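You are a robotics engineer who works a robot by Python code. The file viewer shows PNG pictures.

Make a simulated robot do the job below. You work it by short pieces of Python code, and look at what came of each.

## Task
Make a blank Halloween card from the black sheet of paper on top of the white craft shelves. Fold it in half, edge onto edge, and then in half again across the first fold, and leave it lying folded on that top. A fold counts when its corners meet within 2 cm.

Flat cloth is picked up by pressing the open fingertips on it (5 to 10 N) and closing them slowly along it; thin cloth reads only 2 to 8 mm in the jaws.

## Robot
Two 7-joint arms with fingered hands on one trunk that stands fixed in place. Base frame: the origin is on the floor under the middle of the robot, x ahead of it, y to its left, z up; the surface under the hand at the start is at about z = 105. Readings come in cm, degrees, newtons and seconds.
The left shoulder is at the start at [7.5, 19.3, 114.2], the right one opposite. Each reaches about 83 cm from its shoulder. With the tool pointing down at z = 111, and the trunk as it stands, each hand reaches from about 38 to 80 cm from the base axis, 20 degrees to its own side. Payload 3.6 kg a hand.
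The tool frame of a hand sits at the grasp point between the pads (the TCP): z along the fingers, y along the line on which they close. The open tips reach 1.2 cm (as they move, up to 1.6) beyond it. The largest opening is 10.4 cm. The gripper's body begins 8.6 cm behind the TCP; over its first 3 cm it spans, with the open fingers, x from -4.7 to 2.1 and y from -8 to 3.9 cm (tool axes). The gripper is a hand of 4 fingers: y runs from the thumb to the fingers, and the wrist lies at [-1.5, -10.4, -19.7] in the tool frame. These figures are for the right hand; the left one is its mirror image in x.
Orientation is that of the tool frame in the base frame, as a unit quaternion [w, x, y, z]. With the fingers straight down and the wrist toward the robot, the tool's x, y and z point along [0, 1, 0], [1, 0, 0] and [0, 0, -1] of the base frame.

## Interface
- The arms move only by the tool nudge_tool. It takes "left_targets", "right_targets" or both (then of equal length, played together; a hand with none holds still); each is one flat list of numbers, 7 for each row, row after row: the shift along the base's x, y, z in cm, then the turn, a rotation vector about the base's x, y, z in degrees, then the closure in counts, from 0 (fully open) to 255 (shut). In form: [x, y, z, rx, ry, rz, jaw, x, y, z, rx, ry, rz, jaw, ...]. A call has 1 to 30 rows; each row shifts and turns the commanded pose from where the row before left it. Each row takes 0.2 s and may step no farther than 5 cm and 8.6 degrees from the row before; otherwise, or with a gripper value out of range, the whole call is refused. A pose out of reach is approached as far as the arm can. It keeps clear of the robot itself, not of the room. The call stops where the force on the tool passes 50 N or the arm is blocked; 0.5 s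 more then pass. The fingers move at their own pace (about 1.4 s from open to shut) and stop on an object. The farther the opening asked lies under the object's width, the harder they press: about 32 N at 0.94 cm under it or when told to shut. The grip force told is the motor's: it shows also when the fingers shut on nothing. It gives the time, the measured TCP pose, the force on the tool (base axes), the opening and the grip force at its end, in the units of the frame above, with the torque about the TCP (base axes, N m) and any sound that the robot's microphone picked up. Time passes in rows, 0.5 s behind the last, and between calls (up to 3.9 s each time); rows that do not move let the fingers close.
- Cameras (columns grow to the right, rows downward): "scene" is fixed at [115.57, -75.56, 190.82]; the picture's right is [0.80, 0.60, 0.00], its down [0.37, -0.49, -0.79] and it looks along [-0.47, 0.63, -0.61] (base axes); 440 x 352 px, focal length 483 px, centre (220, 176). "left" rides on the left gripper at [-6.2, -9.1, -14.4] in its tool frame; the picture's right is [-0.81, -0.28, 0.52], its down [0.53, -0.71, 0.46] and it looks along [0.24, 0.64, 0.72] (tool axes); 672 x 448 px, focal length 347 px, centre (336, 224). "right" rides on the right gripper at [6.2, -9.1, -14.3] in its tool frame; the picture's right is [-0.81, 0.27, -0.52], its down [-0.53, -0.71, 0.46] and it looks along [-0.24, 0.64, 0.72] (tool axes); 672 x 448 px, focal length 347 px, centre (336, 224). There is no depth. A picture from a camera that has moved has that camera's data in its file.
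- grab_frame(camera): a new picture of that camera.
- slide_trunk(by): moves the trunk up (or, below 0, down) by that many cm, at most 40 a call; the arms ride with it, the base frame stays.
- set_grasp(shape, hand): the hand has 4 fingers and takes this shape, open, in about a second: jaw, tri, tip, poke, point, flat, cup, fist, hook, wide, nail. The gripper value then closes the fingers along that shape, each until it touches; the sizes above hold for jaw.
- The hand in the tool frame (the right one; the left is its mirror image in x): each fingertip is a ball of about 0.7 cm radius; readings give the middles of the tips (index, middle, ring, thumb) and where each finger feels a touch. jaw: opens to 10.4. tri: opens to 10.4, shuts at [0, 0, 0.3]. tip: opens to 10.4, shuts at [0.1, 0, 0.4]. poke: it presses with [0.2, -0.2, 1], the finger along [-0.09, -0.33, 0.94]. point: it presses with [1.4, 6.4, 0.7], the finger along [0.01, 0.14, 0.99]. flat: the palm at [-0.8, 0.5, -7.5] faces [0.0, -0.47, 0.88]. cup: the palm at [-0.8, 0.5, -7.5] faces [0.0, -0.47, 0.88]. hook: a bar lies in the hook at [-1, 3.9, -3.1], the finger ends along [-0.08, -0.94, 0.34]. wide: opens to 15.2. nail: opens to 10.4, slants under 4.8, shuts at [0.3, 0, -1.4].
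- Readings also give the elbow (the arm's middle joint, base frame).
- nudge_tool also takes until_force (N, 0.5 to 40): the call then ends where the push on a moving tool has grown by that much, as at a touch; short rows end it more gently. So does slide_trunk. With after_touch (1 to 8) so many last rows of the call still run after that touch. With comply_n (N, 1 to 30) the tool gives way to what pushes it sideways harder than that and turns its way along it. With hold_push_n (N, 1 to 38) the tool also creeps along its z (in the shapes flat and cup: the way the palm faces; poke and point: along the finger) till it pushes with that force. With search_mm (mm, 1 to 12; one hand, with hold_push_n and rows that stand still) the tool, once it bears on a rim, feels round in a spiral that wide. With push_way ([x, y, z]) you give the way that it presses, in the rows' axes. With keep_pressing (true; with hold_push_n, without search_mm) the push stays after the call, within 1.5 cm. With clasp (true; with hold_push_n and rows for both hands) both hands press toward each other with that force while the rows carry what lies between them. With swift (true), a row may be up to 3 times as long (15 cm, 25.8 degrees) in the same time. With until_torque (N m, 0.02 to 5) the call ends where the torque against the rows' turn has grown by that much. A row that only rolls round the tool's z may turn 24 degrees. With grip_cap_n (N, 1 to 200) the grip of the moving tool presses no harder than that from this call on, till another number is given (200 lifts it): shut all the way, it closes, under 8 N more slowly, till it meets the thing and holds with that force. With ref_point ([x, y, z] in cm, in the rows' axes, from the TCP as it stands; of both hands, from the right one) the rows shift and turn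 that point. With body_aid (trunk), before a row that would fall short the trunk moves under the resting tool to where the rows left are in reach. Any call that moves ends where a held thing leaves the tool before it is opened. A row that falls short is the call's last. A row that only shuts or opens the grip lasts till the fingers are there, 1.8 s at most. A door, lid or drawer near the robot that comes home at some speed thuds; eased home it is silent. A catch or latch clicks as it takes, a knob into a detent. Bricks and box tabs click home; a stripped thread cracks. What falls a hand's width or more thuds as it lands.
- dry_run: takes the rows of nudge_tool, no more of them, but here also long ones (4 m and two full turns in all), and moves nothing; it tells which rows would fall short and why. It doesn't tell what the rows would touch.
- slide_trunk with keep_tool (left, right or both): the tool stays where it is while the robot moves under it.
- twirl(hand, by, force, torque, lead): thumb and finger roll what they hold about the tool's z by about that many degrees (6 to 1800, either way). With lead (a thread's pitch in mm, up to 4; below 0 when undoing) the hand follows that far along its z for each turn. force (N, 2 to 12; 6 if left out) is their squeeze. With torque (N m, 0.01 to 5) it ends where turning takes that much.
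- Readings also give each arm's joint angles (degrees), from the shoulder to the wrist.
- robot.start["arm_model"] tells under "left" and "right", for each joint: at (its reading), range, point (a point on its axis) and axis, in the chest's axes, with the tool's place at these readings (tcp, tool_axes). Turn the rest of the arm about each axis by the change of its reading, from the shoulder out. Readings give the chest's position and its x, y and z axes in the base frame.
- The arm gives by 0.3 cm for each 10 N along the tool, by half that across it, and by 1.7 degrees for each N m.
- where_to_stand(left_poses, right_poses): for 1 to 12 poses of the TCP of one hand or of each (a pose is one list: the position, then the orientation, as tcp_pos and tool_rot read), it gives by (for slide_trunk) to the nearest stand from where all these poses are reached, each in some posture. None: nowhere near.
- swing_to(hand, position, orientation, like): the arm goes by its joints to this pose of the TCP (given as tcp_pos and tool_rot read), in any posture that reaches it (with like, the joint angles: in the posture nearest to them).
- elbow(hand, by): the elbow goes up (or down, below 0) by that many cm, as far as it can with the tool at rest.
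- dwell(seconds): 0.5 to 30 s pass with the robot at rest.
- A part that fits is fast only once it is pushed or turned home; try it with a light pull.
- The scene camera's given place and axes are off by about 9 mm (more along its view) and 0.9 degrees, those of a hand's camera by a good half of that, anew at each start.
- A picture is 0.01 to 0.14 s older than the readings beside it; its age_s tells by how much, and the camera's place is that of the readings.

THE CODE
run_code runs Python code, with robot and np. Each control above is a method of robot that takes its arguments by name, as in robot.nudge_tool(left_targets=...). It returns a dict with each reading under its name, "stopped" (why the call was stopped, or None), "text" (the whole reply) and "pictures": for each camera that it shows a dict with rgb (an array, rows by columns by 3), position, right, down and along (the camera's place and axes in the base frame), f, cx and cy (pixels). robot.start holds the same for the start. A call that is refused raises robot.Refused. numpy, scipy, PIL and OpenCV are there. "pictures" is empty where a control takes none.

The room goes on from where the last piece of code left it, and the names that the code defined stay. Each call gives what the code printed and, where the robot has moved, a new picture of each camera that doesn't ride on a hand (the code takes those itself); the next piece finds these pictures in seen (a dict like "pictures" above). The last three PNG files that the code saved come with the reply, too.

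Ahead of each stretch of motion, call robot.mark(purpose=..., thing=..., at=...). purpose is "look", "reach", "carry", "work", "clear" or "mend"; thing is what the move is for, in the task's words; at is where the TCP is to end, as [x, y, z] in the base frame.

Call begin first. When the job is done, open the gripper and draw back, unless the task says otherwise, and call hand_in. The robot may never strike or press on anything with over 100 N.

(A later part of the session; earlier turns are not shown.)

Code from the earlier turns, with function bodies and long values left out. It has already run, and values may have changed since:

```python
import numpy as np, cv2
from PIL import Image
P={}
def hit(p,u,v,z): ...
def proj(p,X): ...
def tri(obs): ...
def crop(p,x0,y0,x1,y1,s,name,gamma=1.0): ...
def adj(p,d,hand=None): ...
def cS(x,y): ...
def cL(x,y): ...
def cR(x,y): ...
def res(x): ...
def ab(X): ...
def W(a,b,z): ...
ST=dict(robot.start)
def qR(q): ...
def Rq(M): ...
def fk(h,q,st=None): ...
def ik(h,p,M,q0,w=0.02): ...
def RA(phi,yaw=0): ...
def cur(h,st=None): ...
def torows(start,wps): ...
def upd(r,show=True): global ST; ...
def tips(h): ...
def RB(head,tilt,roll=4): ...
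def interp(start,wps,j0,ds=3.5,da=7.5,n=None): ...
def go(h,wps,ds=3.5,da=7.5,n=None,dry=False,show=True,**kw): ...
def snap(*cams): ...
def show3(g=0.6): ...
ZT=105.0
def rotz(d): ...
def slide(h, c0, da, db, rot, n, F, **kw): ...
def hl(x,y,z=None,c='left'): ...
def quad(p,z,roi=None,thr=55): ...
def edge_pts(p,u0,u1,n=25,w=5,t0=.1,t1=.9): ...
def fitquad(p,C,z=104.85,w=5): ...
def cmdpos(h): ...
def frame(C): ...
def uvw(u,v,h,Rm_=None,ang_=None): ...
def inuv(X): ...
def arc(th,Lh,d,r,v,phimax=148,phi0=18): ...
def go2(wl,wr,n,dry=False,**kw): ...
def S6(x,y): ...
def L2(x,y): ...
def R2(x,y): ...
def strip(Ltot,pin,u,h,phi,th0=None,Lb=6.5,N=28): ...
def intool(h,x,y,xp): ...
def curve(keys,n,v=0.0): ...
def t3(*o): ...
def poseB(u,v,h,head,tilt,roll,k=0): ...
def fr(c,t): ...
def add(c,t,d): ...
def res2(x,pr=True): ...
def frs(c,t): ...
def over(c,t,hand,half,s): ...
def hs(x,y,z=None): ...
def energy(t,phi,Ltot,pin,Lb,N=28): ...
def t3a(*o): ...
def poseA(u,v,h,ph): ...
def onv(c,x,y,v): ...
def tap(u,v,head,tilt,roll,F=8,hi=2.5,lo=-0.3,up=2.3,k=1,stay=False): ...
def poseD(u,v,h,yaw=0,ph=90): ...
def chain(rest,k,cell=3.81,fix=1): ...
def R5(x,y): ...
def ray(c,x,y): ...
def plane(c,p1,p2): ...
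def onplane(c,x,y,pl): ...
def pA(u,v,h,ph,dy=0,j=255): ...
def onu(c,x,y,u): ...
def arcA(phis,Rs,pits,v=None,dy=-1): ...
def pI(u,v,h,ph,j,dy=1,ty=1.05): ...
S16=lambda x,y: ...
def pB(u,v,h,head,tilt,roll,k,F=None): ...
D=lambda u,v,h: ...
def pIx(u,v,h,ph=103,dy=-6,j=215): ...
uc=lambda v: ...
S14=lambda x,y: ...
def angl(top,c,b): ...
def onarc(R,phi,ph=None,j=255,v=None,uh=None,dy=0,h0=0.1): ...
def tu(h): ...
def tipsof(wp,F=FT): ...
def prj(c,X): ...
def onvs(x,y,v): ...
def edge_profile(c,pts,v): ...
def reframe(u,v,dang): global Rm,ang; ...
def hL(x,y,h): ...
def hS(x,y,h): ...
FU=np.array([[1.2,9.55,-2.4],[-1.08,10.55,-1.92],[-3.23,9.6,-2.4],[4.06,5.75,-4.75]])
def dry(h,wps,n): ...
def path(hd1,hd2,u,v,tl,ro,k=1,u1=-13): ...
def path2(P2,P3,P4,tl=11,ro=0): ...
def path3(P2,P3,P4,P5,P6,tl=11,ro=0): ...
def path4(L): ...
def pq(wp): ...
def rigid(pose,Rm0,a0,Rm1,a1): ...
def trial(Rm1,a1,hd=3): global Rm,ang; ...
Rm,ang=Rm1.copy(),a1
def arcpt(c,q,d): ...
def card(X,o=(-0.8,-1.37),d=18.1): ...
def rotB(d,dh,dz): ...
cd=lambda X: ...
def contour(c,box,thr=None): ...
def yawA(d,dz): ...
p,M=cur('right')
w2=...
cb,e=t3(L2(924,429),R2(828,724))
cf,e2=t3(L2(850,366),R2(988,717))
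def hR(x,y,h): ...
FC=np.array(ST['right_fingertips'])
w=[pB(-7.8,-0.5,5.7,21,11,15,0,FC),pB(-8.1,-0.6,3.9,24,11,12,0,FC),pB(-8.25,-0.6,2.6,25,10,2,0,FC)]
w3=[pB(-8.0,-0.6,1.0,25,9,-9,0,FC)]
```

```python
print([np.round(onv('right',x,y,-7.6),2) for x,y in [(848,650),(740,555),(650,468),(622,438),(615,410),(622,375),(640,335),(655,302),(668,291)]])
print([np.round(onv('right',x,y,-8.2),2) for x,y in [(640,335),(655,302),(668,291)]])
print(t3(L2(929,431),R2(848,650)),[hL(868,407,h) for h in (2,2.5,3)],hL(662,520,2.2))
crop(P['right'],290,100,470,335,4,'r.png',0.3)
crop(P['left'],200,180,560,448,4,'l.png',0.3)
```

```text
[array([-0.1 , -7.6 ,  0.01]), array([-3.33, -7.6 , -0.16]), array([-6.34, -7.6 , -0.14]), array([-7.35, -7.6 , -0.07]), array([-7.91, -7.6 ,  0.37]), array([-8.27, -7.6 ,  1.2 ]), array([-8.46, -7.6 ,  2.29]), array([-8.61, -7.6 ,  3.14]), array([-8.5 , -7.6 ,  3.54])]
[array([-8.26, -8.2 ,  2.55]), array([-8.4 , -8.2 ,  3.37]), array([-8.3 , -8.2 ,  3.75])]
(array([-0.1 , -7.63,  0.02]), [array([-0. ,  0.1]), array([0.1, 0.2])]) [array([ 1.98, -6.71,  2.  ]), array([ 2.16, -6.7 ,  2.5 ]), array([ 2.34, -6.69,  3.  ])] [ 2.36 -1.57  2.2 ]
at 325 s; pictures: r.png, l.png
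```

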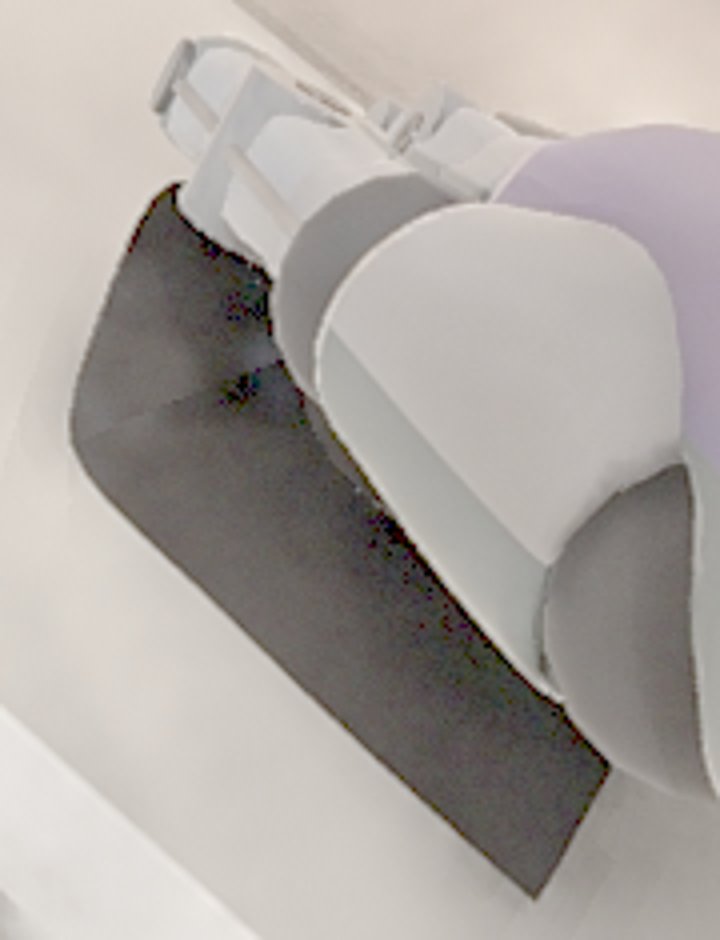

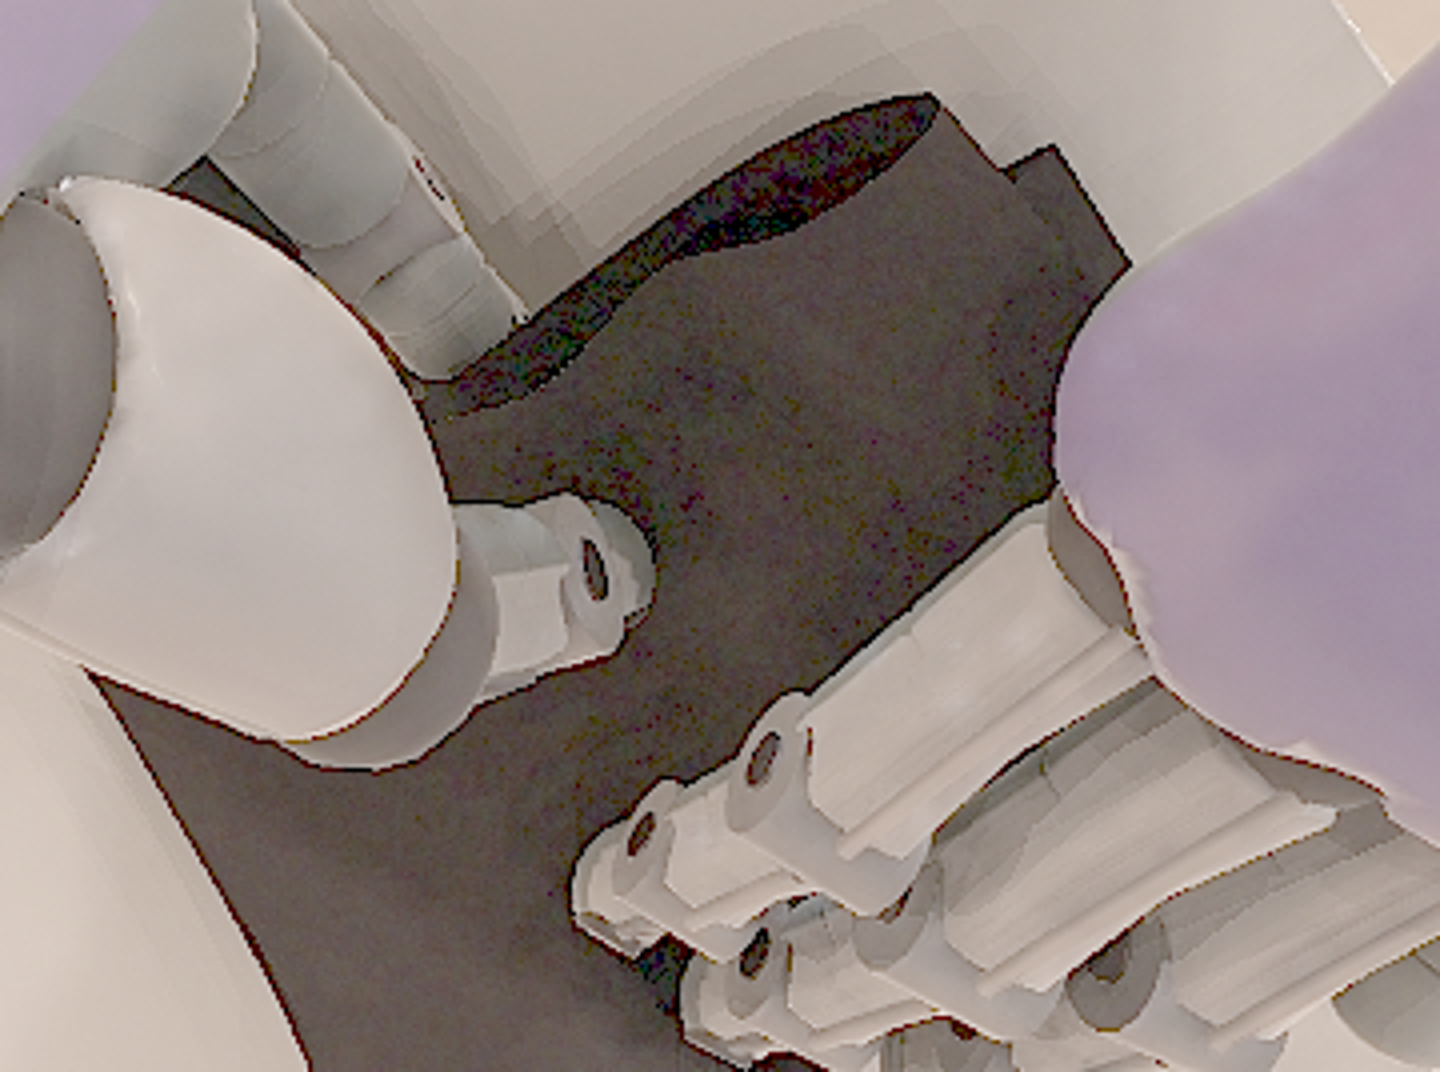

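```python
def avg(c,n=12):
    L=[robot.grab_frame(camera=c)['pictures'][c]['rgb'].astype(np.float32) for _ in range(n)]
    return np.mean(L,0)
def stretch(a,box,s,name,lo=None,hi=None):
    x0,y0,x1,y1=box;g=a[y0:y1,x0:x1].mean(2)
    dk=g[g<np.percentile(g,99)*0.25]
    lo=np.percentile(dk,0.5) if lo is None else lo;hi=np.percentile(dk,97)*1.3 if hi is None else hi
    g=np.clip((g-lo)/(hi-lo),0,1)**0.8
    Image.fromarray((g*255).astype(np.uint8)).resize(((x1-x0)*s,(y1-y0)*s),Image.BICUBIC).save(name);print(lo,hi)
ar=avg('right');stretch(ar,(295,130,455,335),6,'r.png')
al=avg('left',8);stretch(al,(200,180,520,448),4,'l.png')
print(hR(620,415,0.15),hR(660,400,0.2),hR(715,380,0.3),hR(715,380,1.0))
```

```text
0.16666667 53.119442
0.0 35.966663
[-7.84 -7.23  0.15] [-7.74 -5.22  0.2 ] [-7.55 -1.78  0.3 ] [-7.22 -3.46  1.  ]
at 325 s; pictures: r.png, l.png
```

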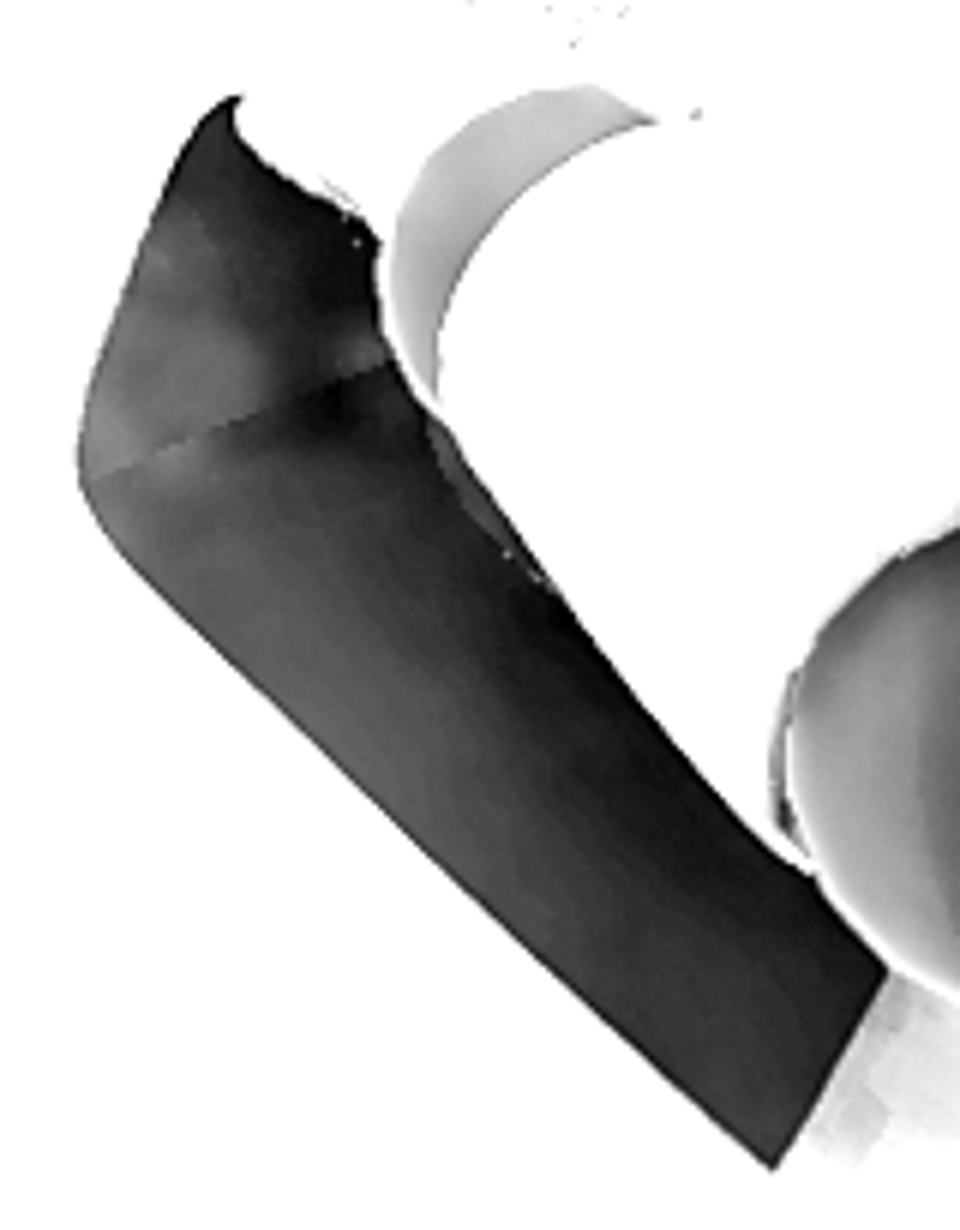

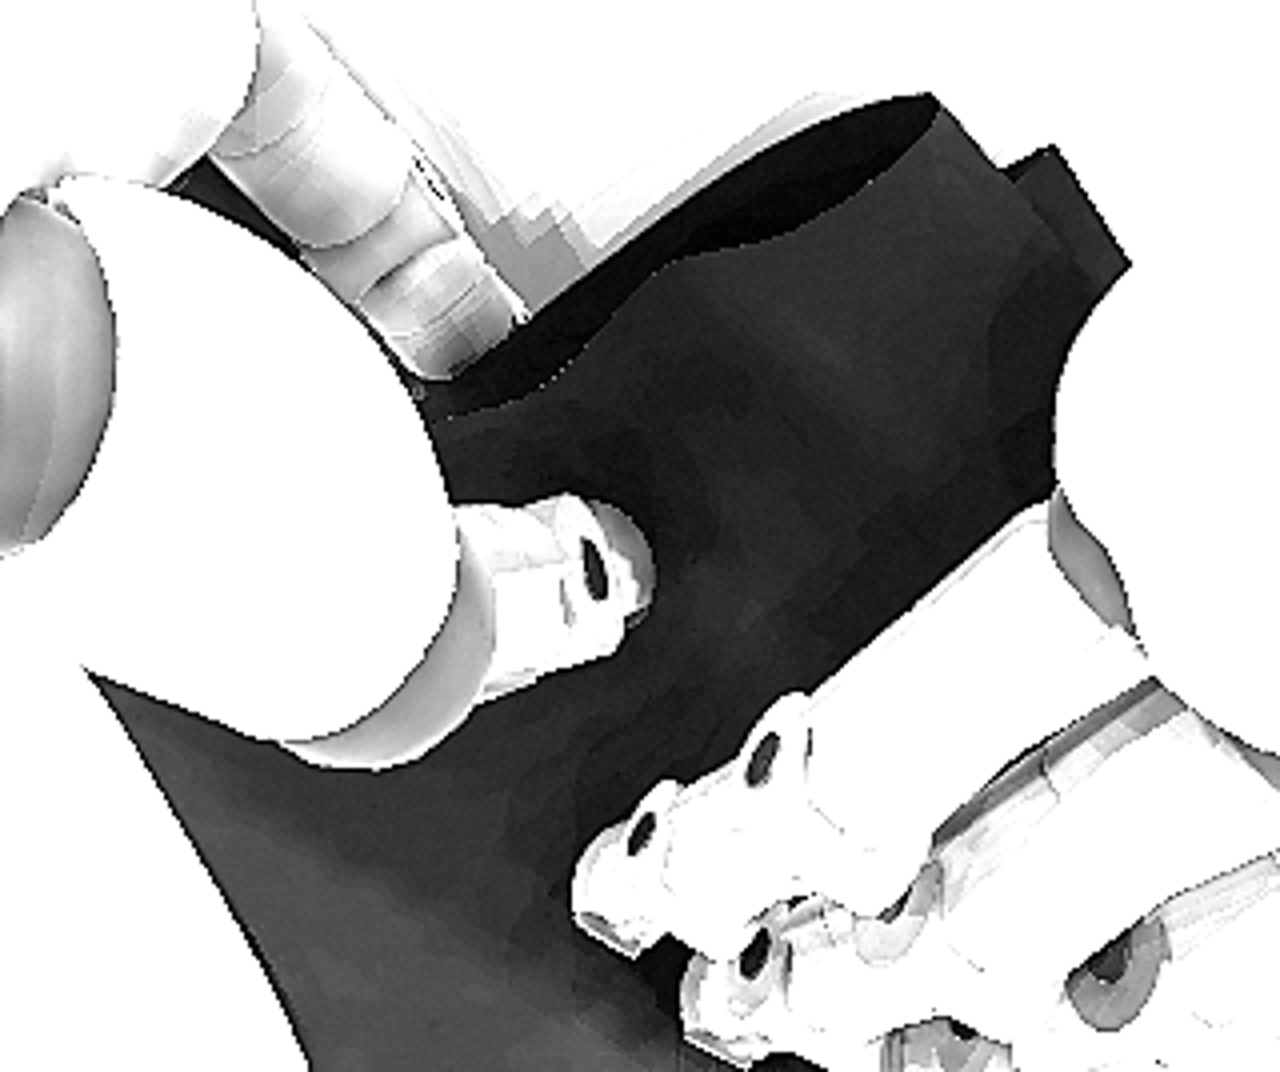

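```python
w=[pB(-8.3,-0.6,5.2,24,10,4,0,FC),pB(-9.2,-0.6,7.0,20,11,8,0,FC)]
robot.mark(purpose='mend',thing='black sheet of paper',at=[float(x) for x in w[-1][0]])
r=go('right',w,n=[3,2])
p,M=cur('left')
DY=np.degrees(np.arctan2(-ab(M[:,2])[1],-ab(M[:,2])[0]))-ang;print(DY)
w=[(p+D(0,0,0.9),M,255),(p+D(-0.9,0,1.5),M,255),(p+D(-3.0,0,1.6),M,255)]
robot.mark(purpose='mend',thing='black sheet of paper',at=[float(x) for x in w[-1][0]])
r=go('left',w,n=[2,2,3])
print(tu('left'));print(tu('right'))
show3()
```

```text
t 326.6 stopped: None
left abz [ 16.79  49.77 106.31] F [ 0.92 -1.06  7.5 ] gap 0.55 grip 4.7 q [147.0, 34.5, -108.7, 82.4, 109.9, -108.6, -6.0]
right abz [ 10.04  41.97 106.59] F [-0.78  0.35 -0.4 ] gap 0.0 grip 0.0 q [135.9, 8.7, -86.7, 114.9, -116.2, 51.2, -113.8]
-0.25824855557869864
t 329.1 stopped: None
left abz [ 13.58  50.   107.75] F [0.  0.  0.5] gap 0.55 grip 5.2 q [149.3, 39.8, -107.9, 88.0, 109.9, -110.9, -5.3]
right abz [ 10.05  42.02 106.54] F [-0.14  0.14  0.3 ] gap 0.0 grip 0.0 q [135.8, 8.7, -86.7, 114.9, -116.3, 51.1, -113.8]
[[-2.99 -0.61  2.15]
 [ 1.45  0.41  6.2 ]
 [ 1.88  2.05  6.74]
 [-3.72 -0.41  3.36]]
[[ -9.27  -0.9    6.82]
 [ -7.65   0.93   6.33]
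 [ -5.26   0.82   6.17]
 [-10.27  -5.86   8.16]]
at 329 s; pictures: scene, s.png, l.png, r.png
```

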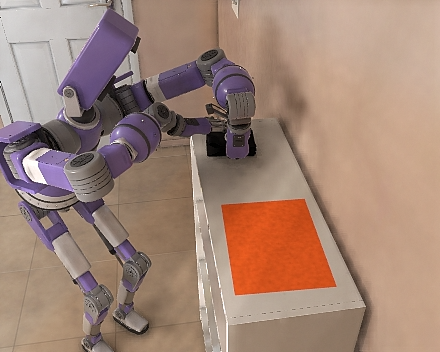

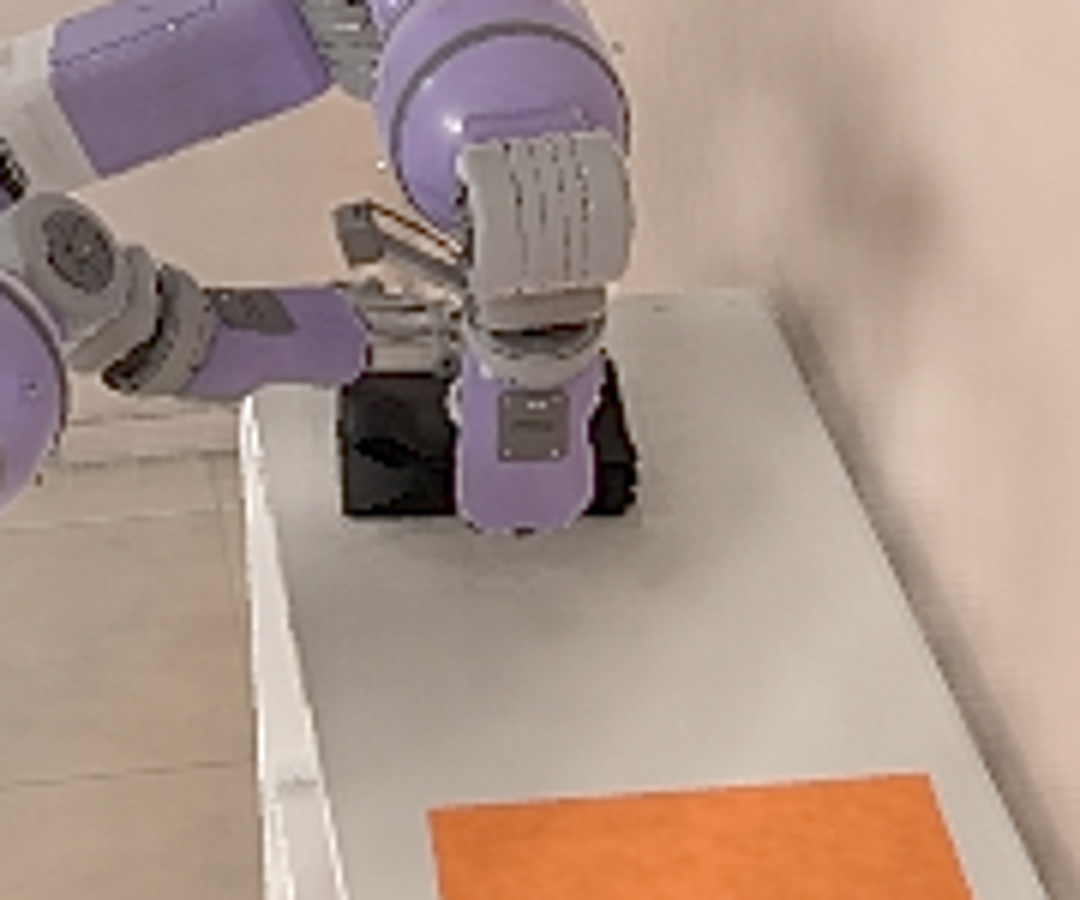

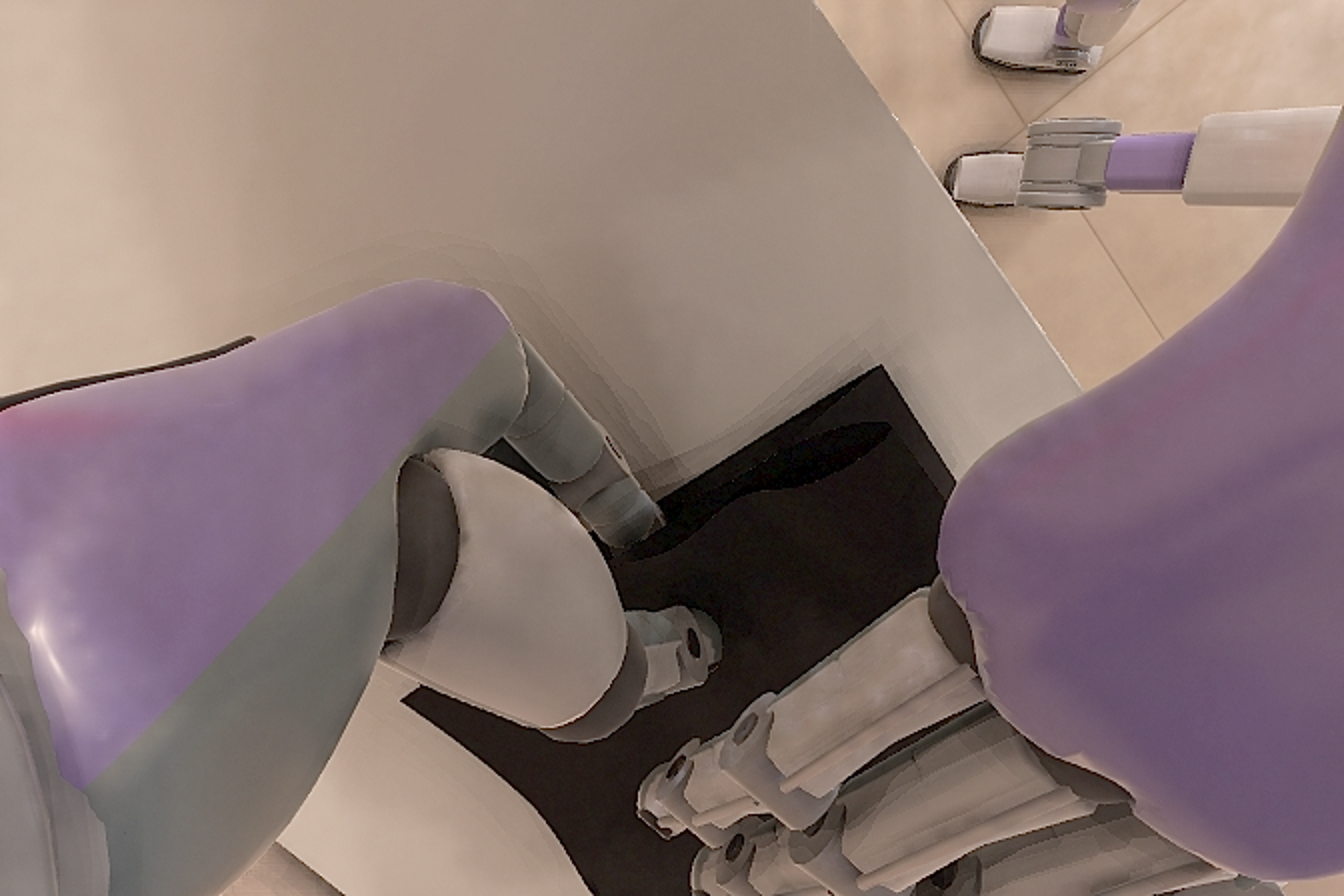

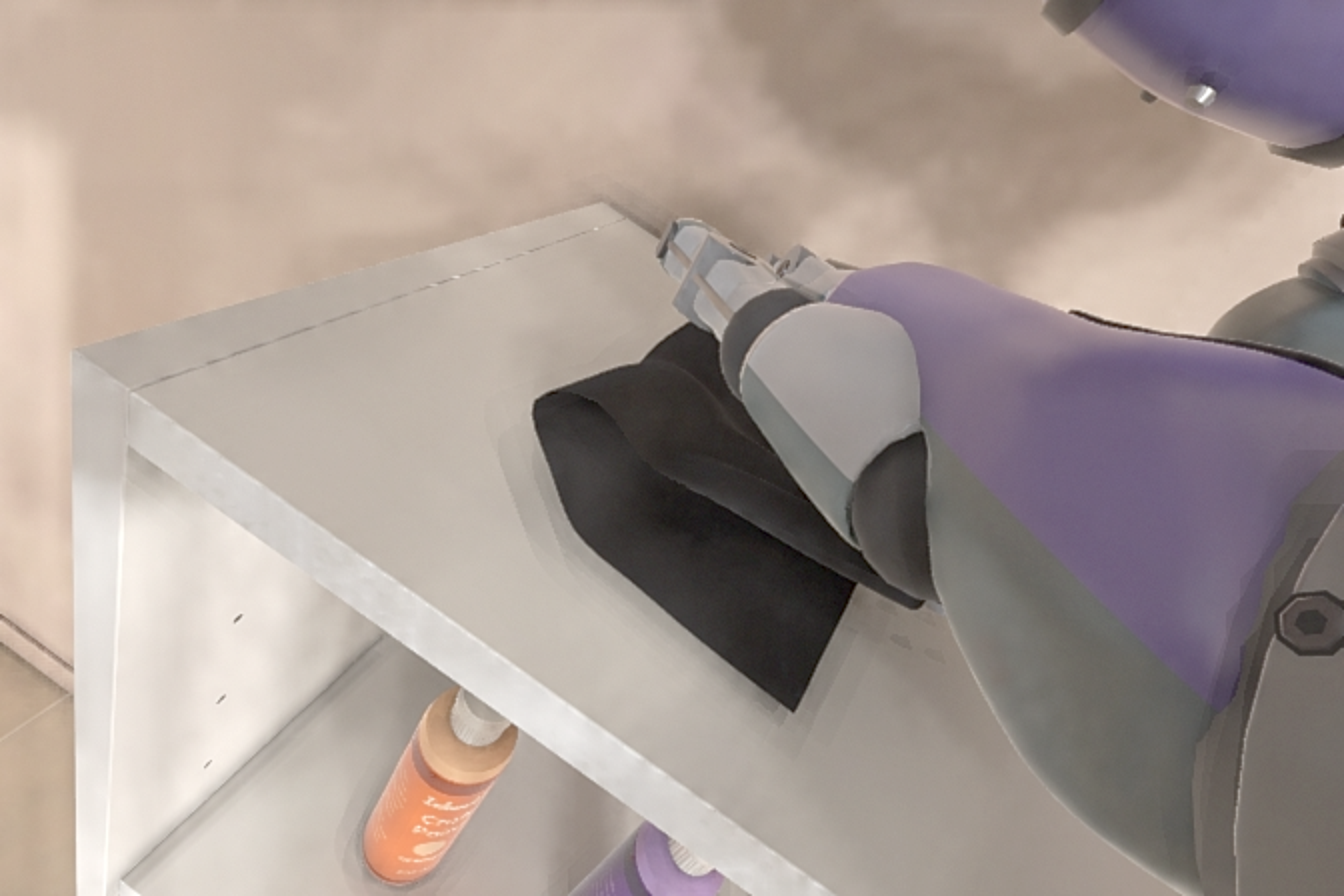

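```python
P=show3()
print(tu('left'));print(tu('right'))
print(Rm,ang)
import inspect
```

```text
[[-2.99 -0.61  2.15]
 [ 1.45  0.41  6.2 ]
 [ 1.88  2.05  6.74]
 [-3.72 -0.41  3.36]]
[[ -9.27  -0.9    6.82]
 [ -7.65   0.93   6.33]
 [ -5.26   0.82   6.17]
 [-10.27  -5.86   8.16]]
[16.69 50.16] -4.859999999999999
at 329 s; pictures: s.png, l.png, r.png
```

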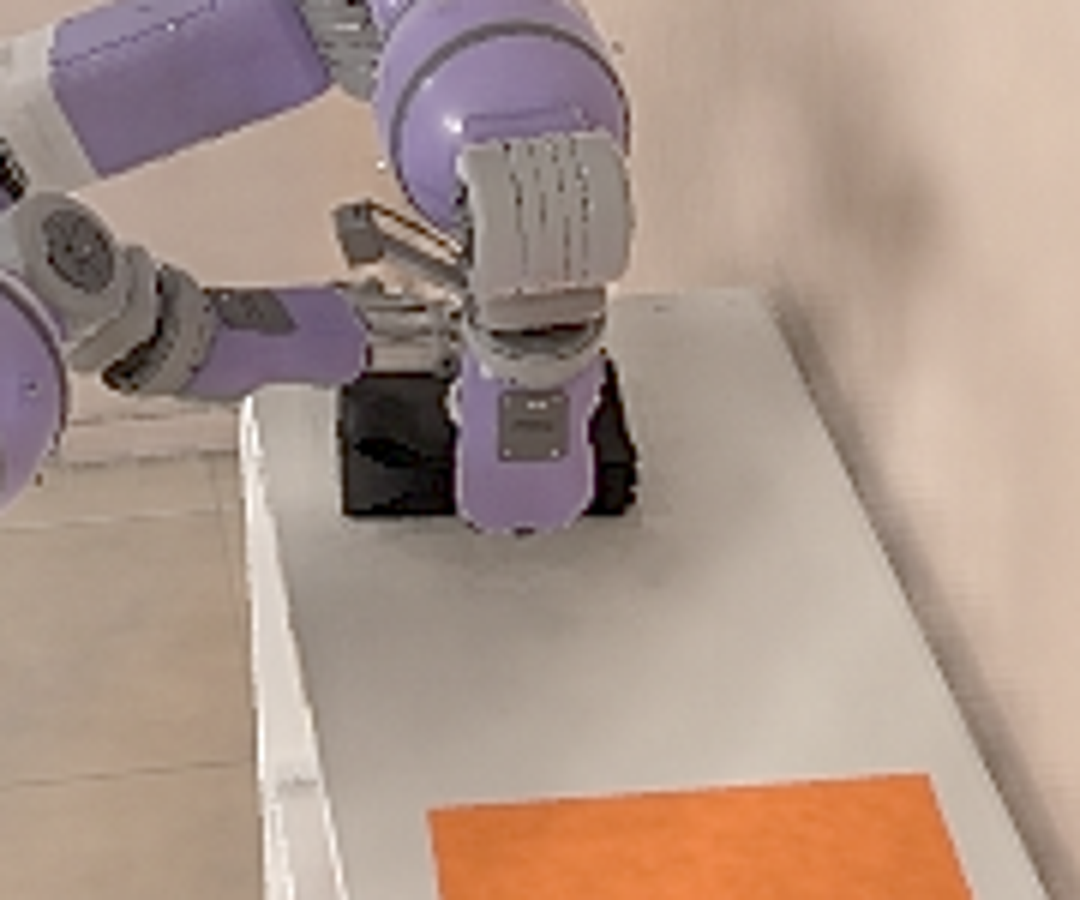

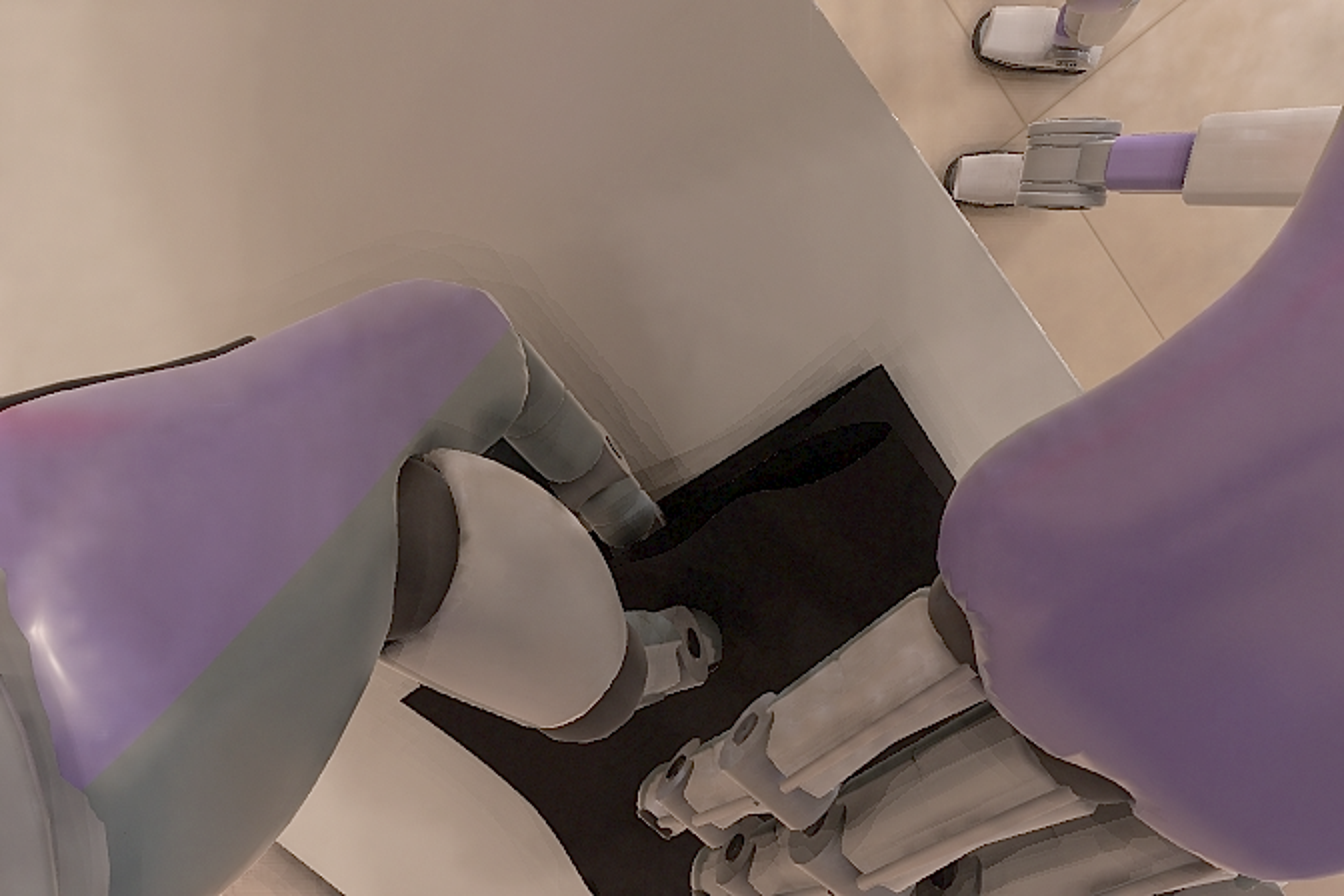

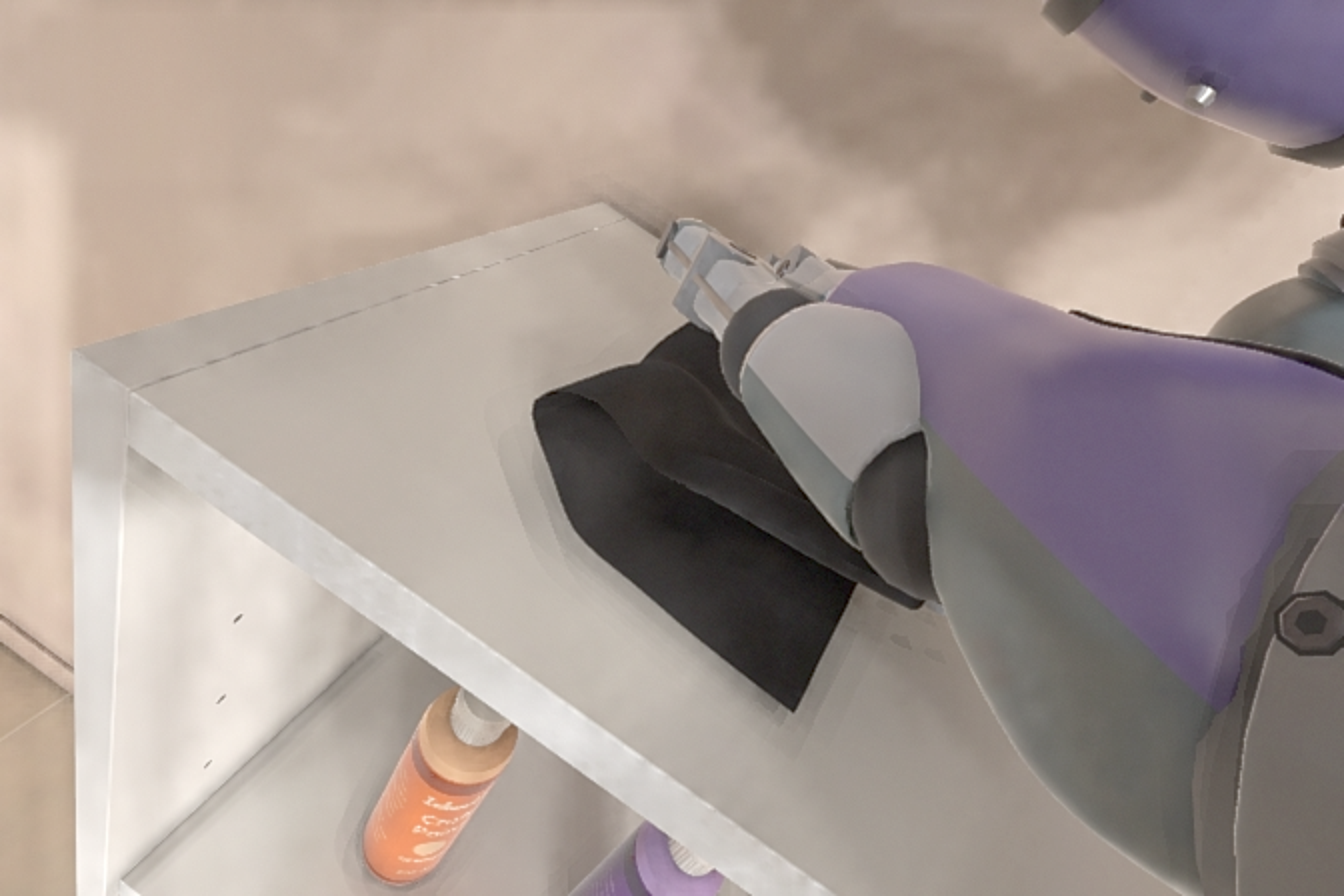

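```python
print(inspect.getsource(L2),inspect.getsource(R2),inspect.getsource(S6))
print('base near',t3(L2(882,365),R2(794,712)))
print('flap near',t3(L2(891,427),R2(922,603)))
print('base near on table L',hL(882,365,0.1),'R',hR(794,712,0.1))
print('base edge L',hL(658,499,0.1),'R',hR(857,582,0.1))
print('near edge',hR(578,535,0.1),hL(955,495,0.1))
for h in [0,1,2,3,4]: print(h,'far corner',hL(401,700,h))
print('scene',hS(343,516,0.1),hS(630,514,0.1))
aL=avg('left');aR=avg('right');aS=avg('scene',20)
stretch(aL,(170,150,510,448),4,'l.png');stretch(aR,(250,140,490,370),5,'r.png');stretch(aS,(195,120,270,165),14,'s.png')
```

```text
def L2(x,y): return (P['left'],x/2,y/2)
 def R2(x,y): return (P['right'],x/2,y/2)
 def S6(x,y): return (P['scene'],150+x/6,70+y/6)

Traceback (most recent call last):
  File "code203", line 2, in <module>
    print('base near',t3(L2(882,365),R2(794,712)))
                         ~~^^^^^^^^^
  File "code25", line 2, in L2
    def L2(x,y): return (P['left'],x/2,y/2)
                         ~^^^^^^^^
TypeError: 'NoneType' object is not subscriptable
at 329 s; pictures: none, as the robot has not moved
```

```python
P={}
snap('scene','left','right')
print('base near',t3(L2(882,365),R2(794,712)))
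print('flap near',t3(L2(891,427),R2(922,603)))
print('base near on table L',hL(882,365,0.1),'R',hR(794,712,0.1))
print('base edge L',hL(658,499,0.1),'R',hR(857,582,0.1))
print('near edge',hR(578,535,0.1),hL(955,495,0.1))
for h in [0,1,2,3,4]: print(h,'far corner',hL(401,700,h))
print('scene',hS(343,516,0.1),hS(630,514,0.1))
aL=avg('left');aR=avg('right');aS=avg('scene',20)
stretch(aL,(170,150,510,448),4,'l.png');stretch(aR,(250,140,490,370),5,'r.png');stretch(aS,(195,120,270,165),14,'s.png')
```

```text
base near (array([-1.56, -7.68,  0.31]), [array([ 0., -0.]), array([-0.1, -0. ])])
flap near (array([-1.2 , -6.94,  4.88]), [array([-0.1, -1.1]), array([-0.4, -0.9])])
base near on table L [-1.63 -7.69  0.1 ] R [-1.49 -7.46  0.1 ]
base edge L [-1.44 -0.73  0.1 ] R [-1.03 -0.35  0.1 ]
near edge [-9.05 -7.27  0.1 ] [-5.86 -7.49  0.1 ]
0 far corner [-2.55 10.42  0.  ]
1 far corner [-2.18  9.46  1.  ]
2 far corner [-1.81  8.51  2.  ]
3 far corner [-1.43  7.56  3.  ]
4 far corner [-1.06  6.6   4.  ]
scene [-1.67 -7.97  0.1 ] [-0.75  6.7   0.1 ]
0.0 39.577778
3.0555556 55.005543
0.0 45.25668
at 329 s; pictures: l.png, r.png, s.png
```

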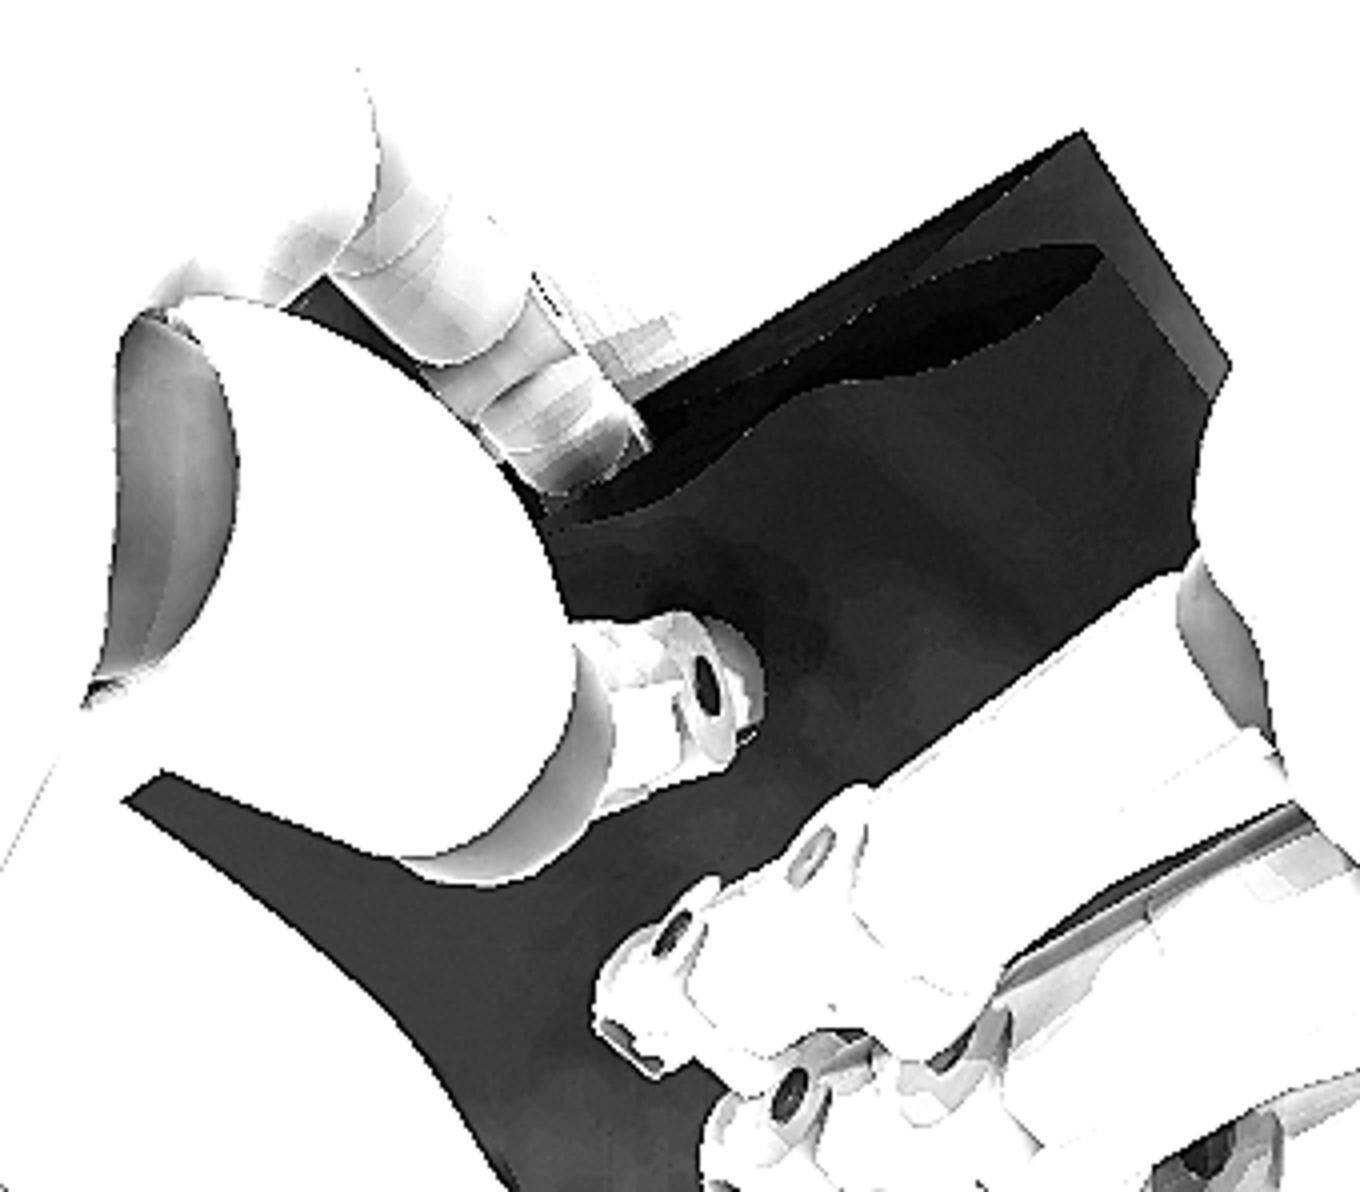

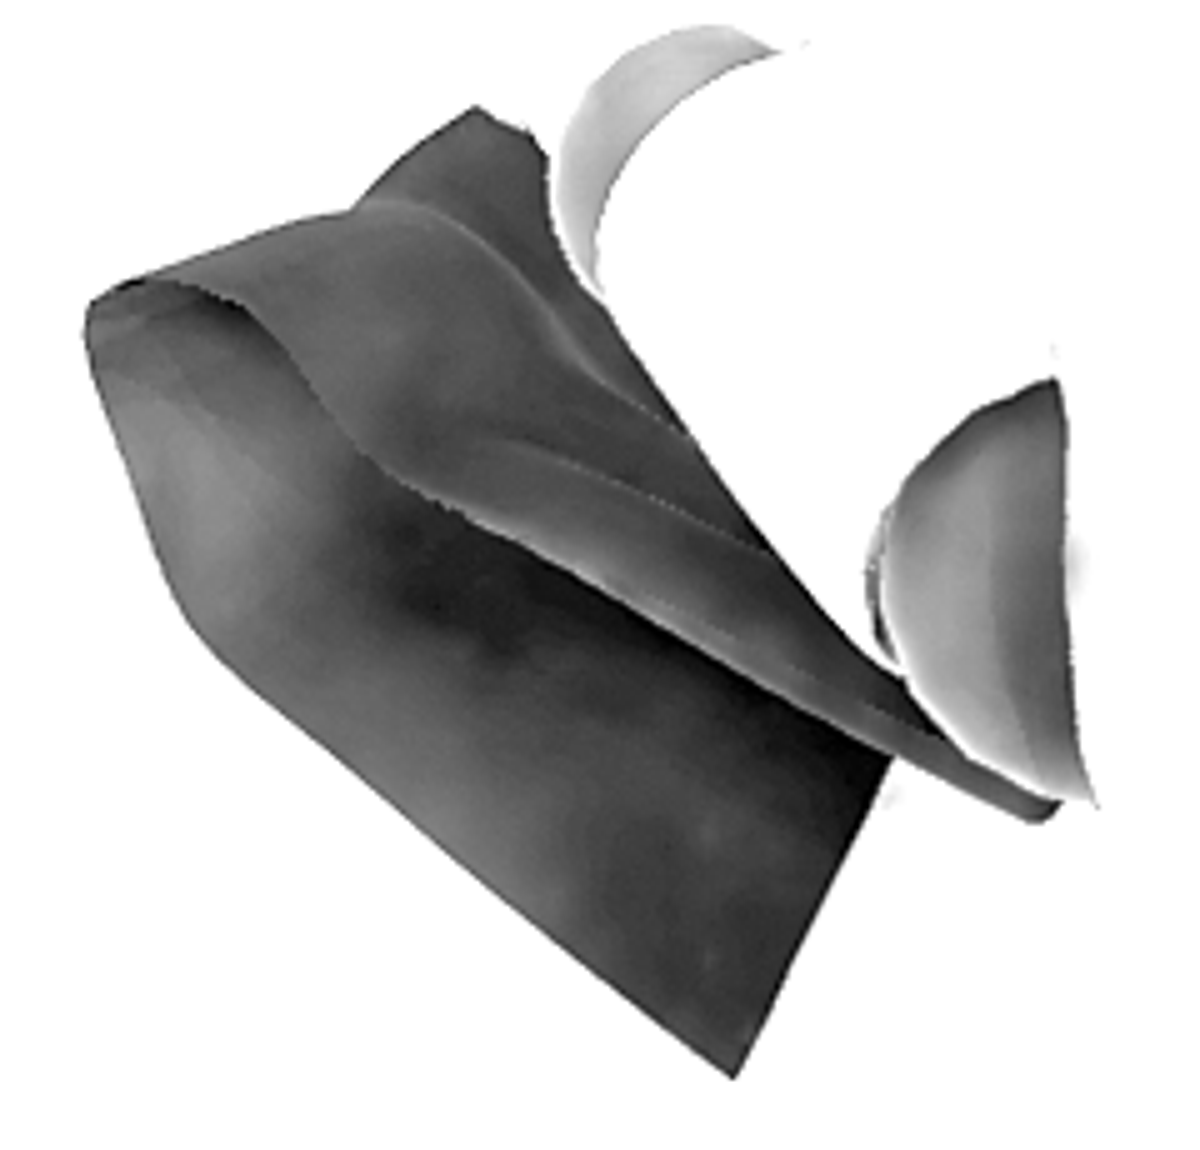

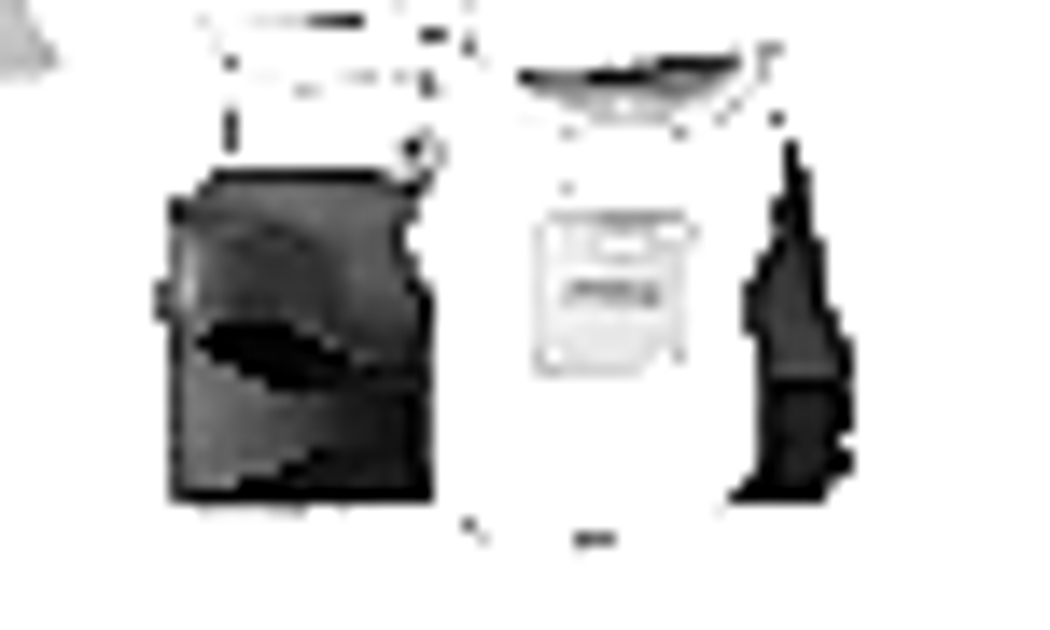

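```python
reframe(-1.25,-0.15,-2.5)
print('base near',t3(L2(882,365),R2(794,712))[0],'flap near',t3(L2(891,427),R2(922,603))[0])
for X,Y in [(733,1078),(190,622),(135,500),(85,335),(92,300),(150,280),(245,305),(300,375),(365,455),(440,500),(650,620),(890,755),(1040,822)]:
    print((X,Y),np.round(onv('right',500+.4*X,280+.4*Y,-7.4),2),np.round(onv('right',500+.4*X,280+.4*Y,-6.8),2))
for h in [2,3,4]: print(h,'far corner',hL(401,700,h))
print(tu('left'),tu('right'))
print(ST.keys() if hasattr(ST,'keys') else ST)
print(FU,FC)
```

```text
[15.44 50.11] -7.359999999999999
base near [ 0.02 -7.53  0.31] flap near [ 0.34 -6.78  4.88]
(733, 1078) [ 0.02 -7.4   0.19] [ 0.19 -6.8  -0.37]
(190, 622) [-7.63 -7.4   0.18] [-7.79 -6.8  -0.38]
(135, 500) [-8.89 -7.4   1.05] [-9.1  -6.8   0.53]
(85, 335) [-10.28  -7.4    2.41] [-10.55  -6.8    1.94]
(92, 300) [-10.38  -7.4    2.83] [-10.66  -6.8    2.39]
(150, 280) [-9.88 -7.4   3.51] [-10.14  -6.8    3.09]
(245, 305) [-8.83 -7.4   4.01] [-9.04 -6.8   3.61]
(300, 375) [-7.95 -7.4   3.76] [-8.12 -6.8   3.35]
(365, 455) [-6.93 -7.4   3.49] [-7.06 -6.8   3.07]
(440, 500) [-6.03 -7.4   3.63] [-6.12 -6.8   3.22]
(650, 620) [-3.65 -7.4   4.08] [-3.64 -6.8   3.69]
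(890, 755) [-1.14 -7.4   4.57] [-1.03 -6.8   4.2 ]
(1040, 822) [ 0.22 -7.4   5.  ] [ 0.38 -6.8   4.65]
2 far corner [-0.93  8.63  2.  ]
3 far corner [-0.52  7.69  3.  ]
4 far corner [-0.11  6.76  4.  ]
[[-1.72 -0.54  2.15]
 [ 2.67  0.68  6.2 ]
 [ 3.03  2.34  6.74]
 [-2.46 -0.37  3.36]] [[-7.98 -1.09  6.82]
 [-6.44  0.8   6.33]
 [-4.05  0.79  6.17]
 [-8.77 -6.1   8.16]]
dict_keys(['stopped', 'text', 'time', 'left_tcp_pos', 'left_tool_rot', 'left_contact_force', 'left_ft_torque', 'left_finger_gap', 'left_grip_force', 'left_shape', 'left_fingertips', 'left_joint angles', 'left_elbow', 'right_tcp_pos', 'right_tool_rot', 'right_contact_force', 'right_ft_torque', 'right_finger_gap', 'right_grip_force', 'right_shape', 'right_fingertips', 'right_joint angles', 'right_elbow', 'trunk travel left (down, up)', 'chest position', 'chest axes', 'pictures', 'arm_model', "right joints allow a turn about the tool's z of", 'stopped in row 11 (right hand)', 'right_still pressing with', 'left hand out of reach, approached as far as the arm can', "left joints allow a turn about the tool's z of", 'right_touch', 'left_mean force', 'right_mean force', 'stops so far', 'stopped in row 11 (left hand)', 'stopped in row 9 (right hand)', 'stopped in row 7 (right hand)', 'stopped in row 6 (right hand)', 'stopped in row 4 (left hand)', 'stopped in row 8 (right hand)', 'stopped in row 8 (left hand)', 'left_touch', 'stopped in row 5 (left hand)', 'stopped in row 12 (right hand)', 'stopped in row 7 (left hand)', 'stopped in row 4 (right hand)', 'stopped in row 9 (left hand)', 'left_still pressing with', 'stopped in row 14 (right hand)'])
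[[ 1.2   9.55 -2.4 ]
 [-1.08 10.55 -1.92]
 [-3.23  9.6  -2.4 ]
 [ 4.06  5.75 -4.75]] [[ 1.18  9.61 -2.46]
 [-1.07 10.57 -1.88]
 [-3.22  9.78 -2.43]
 [ 4.17  5.74 -4.65]]
at 329 s; pictures: none, as the robot has not moved
```

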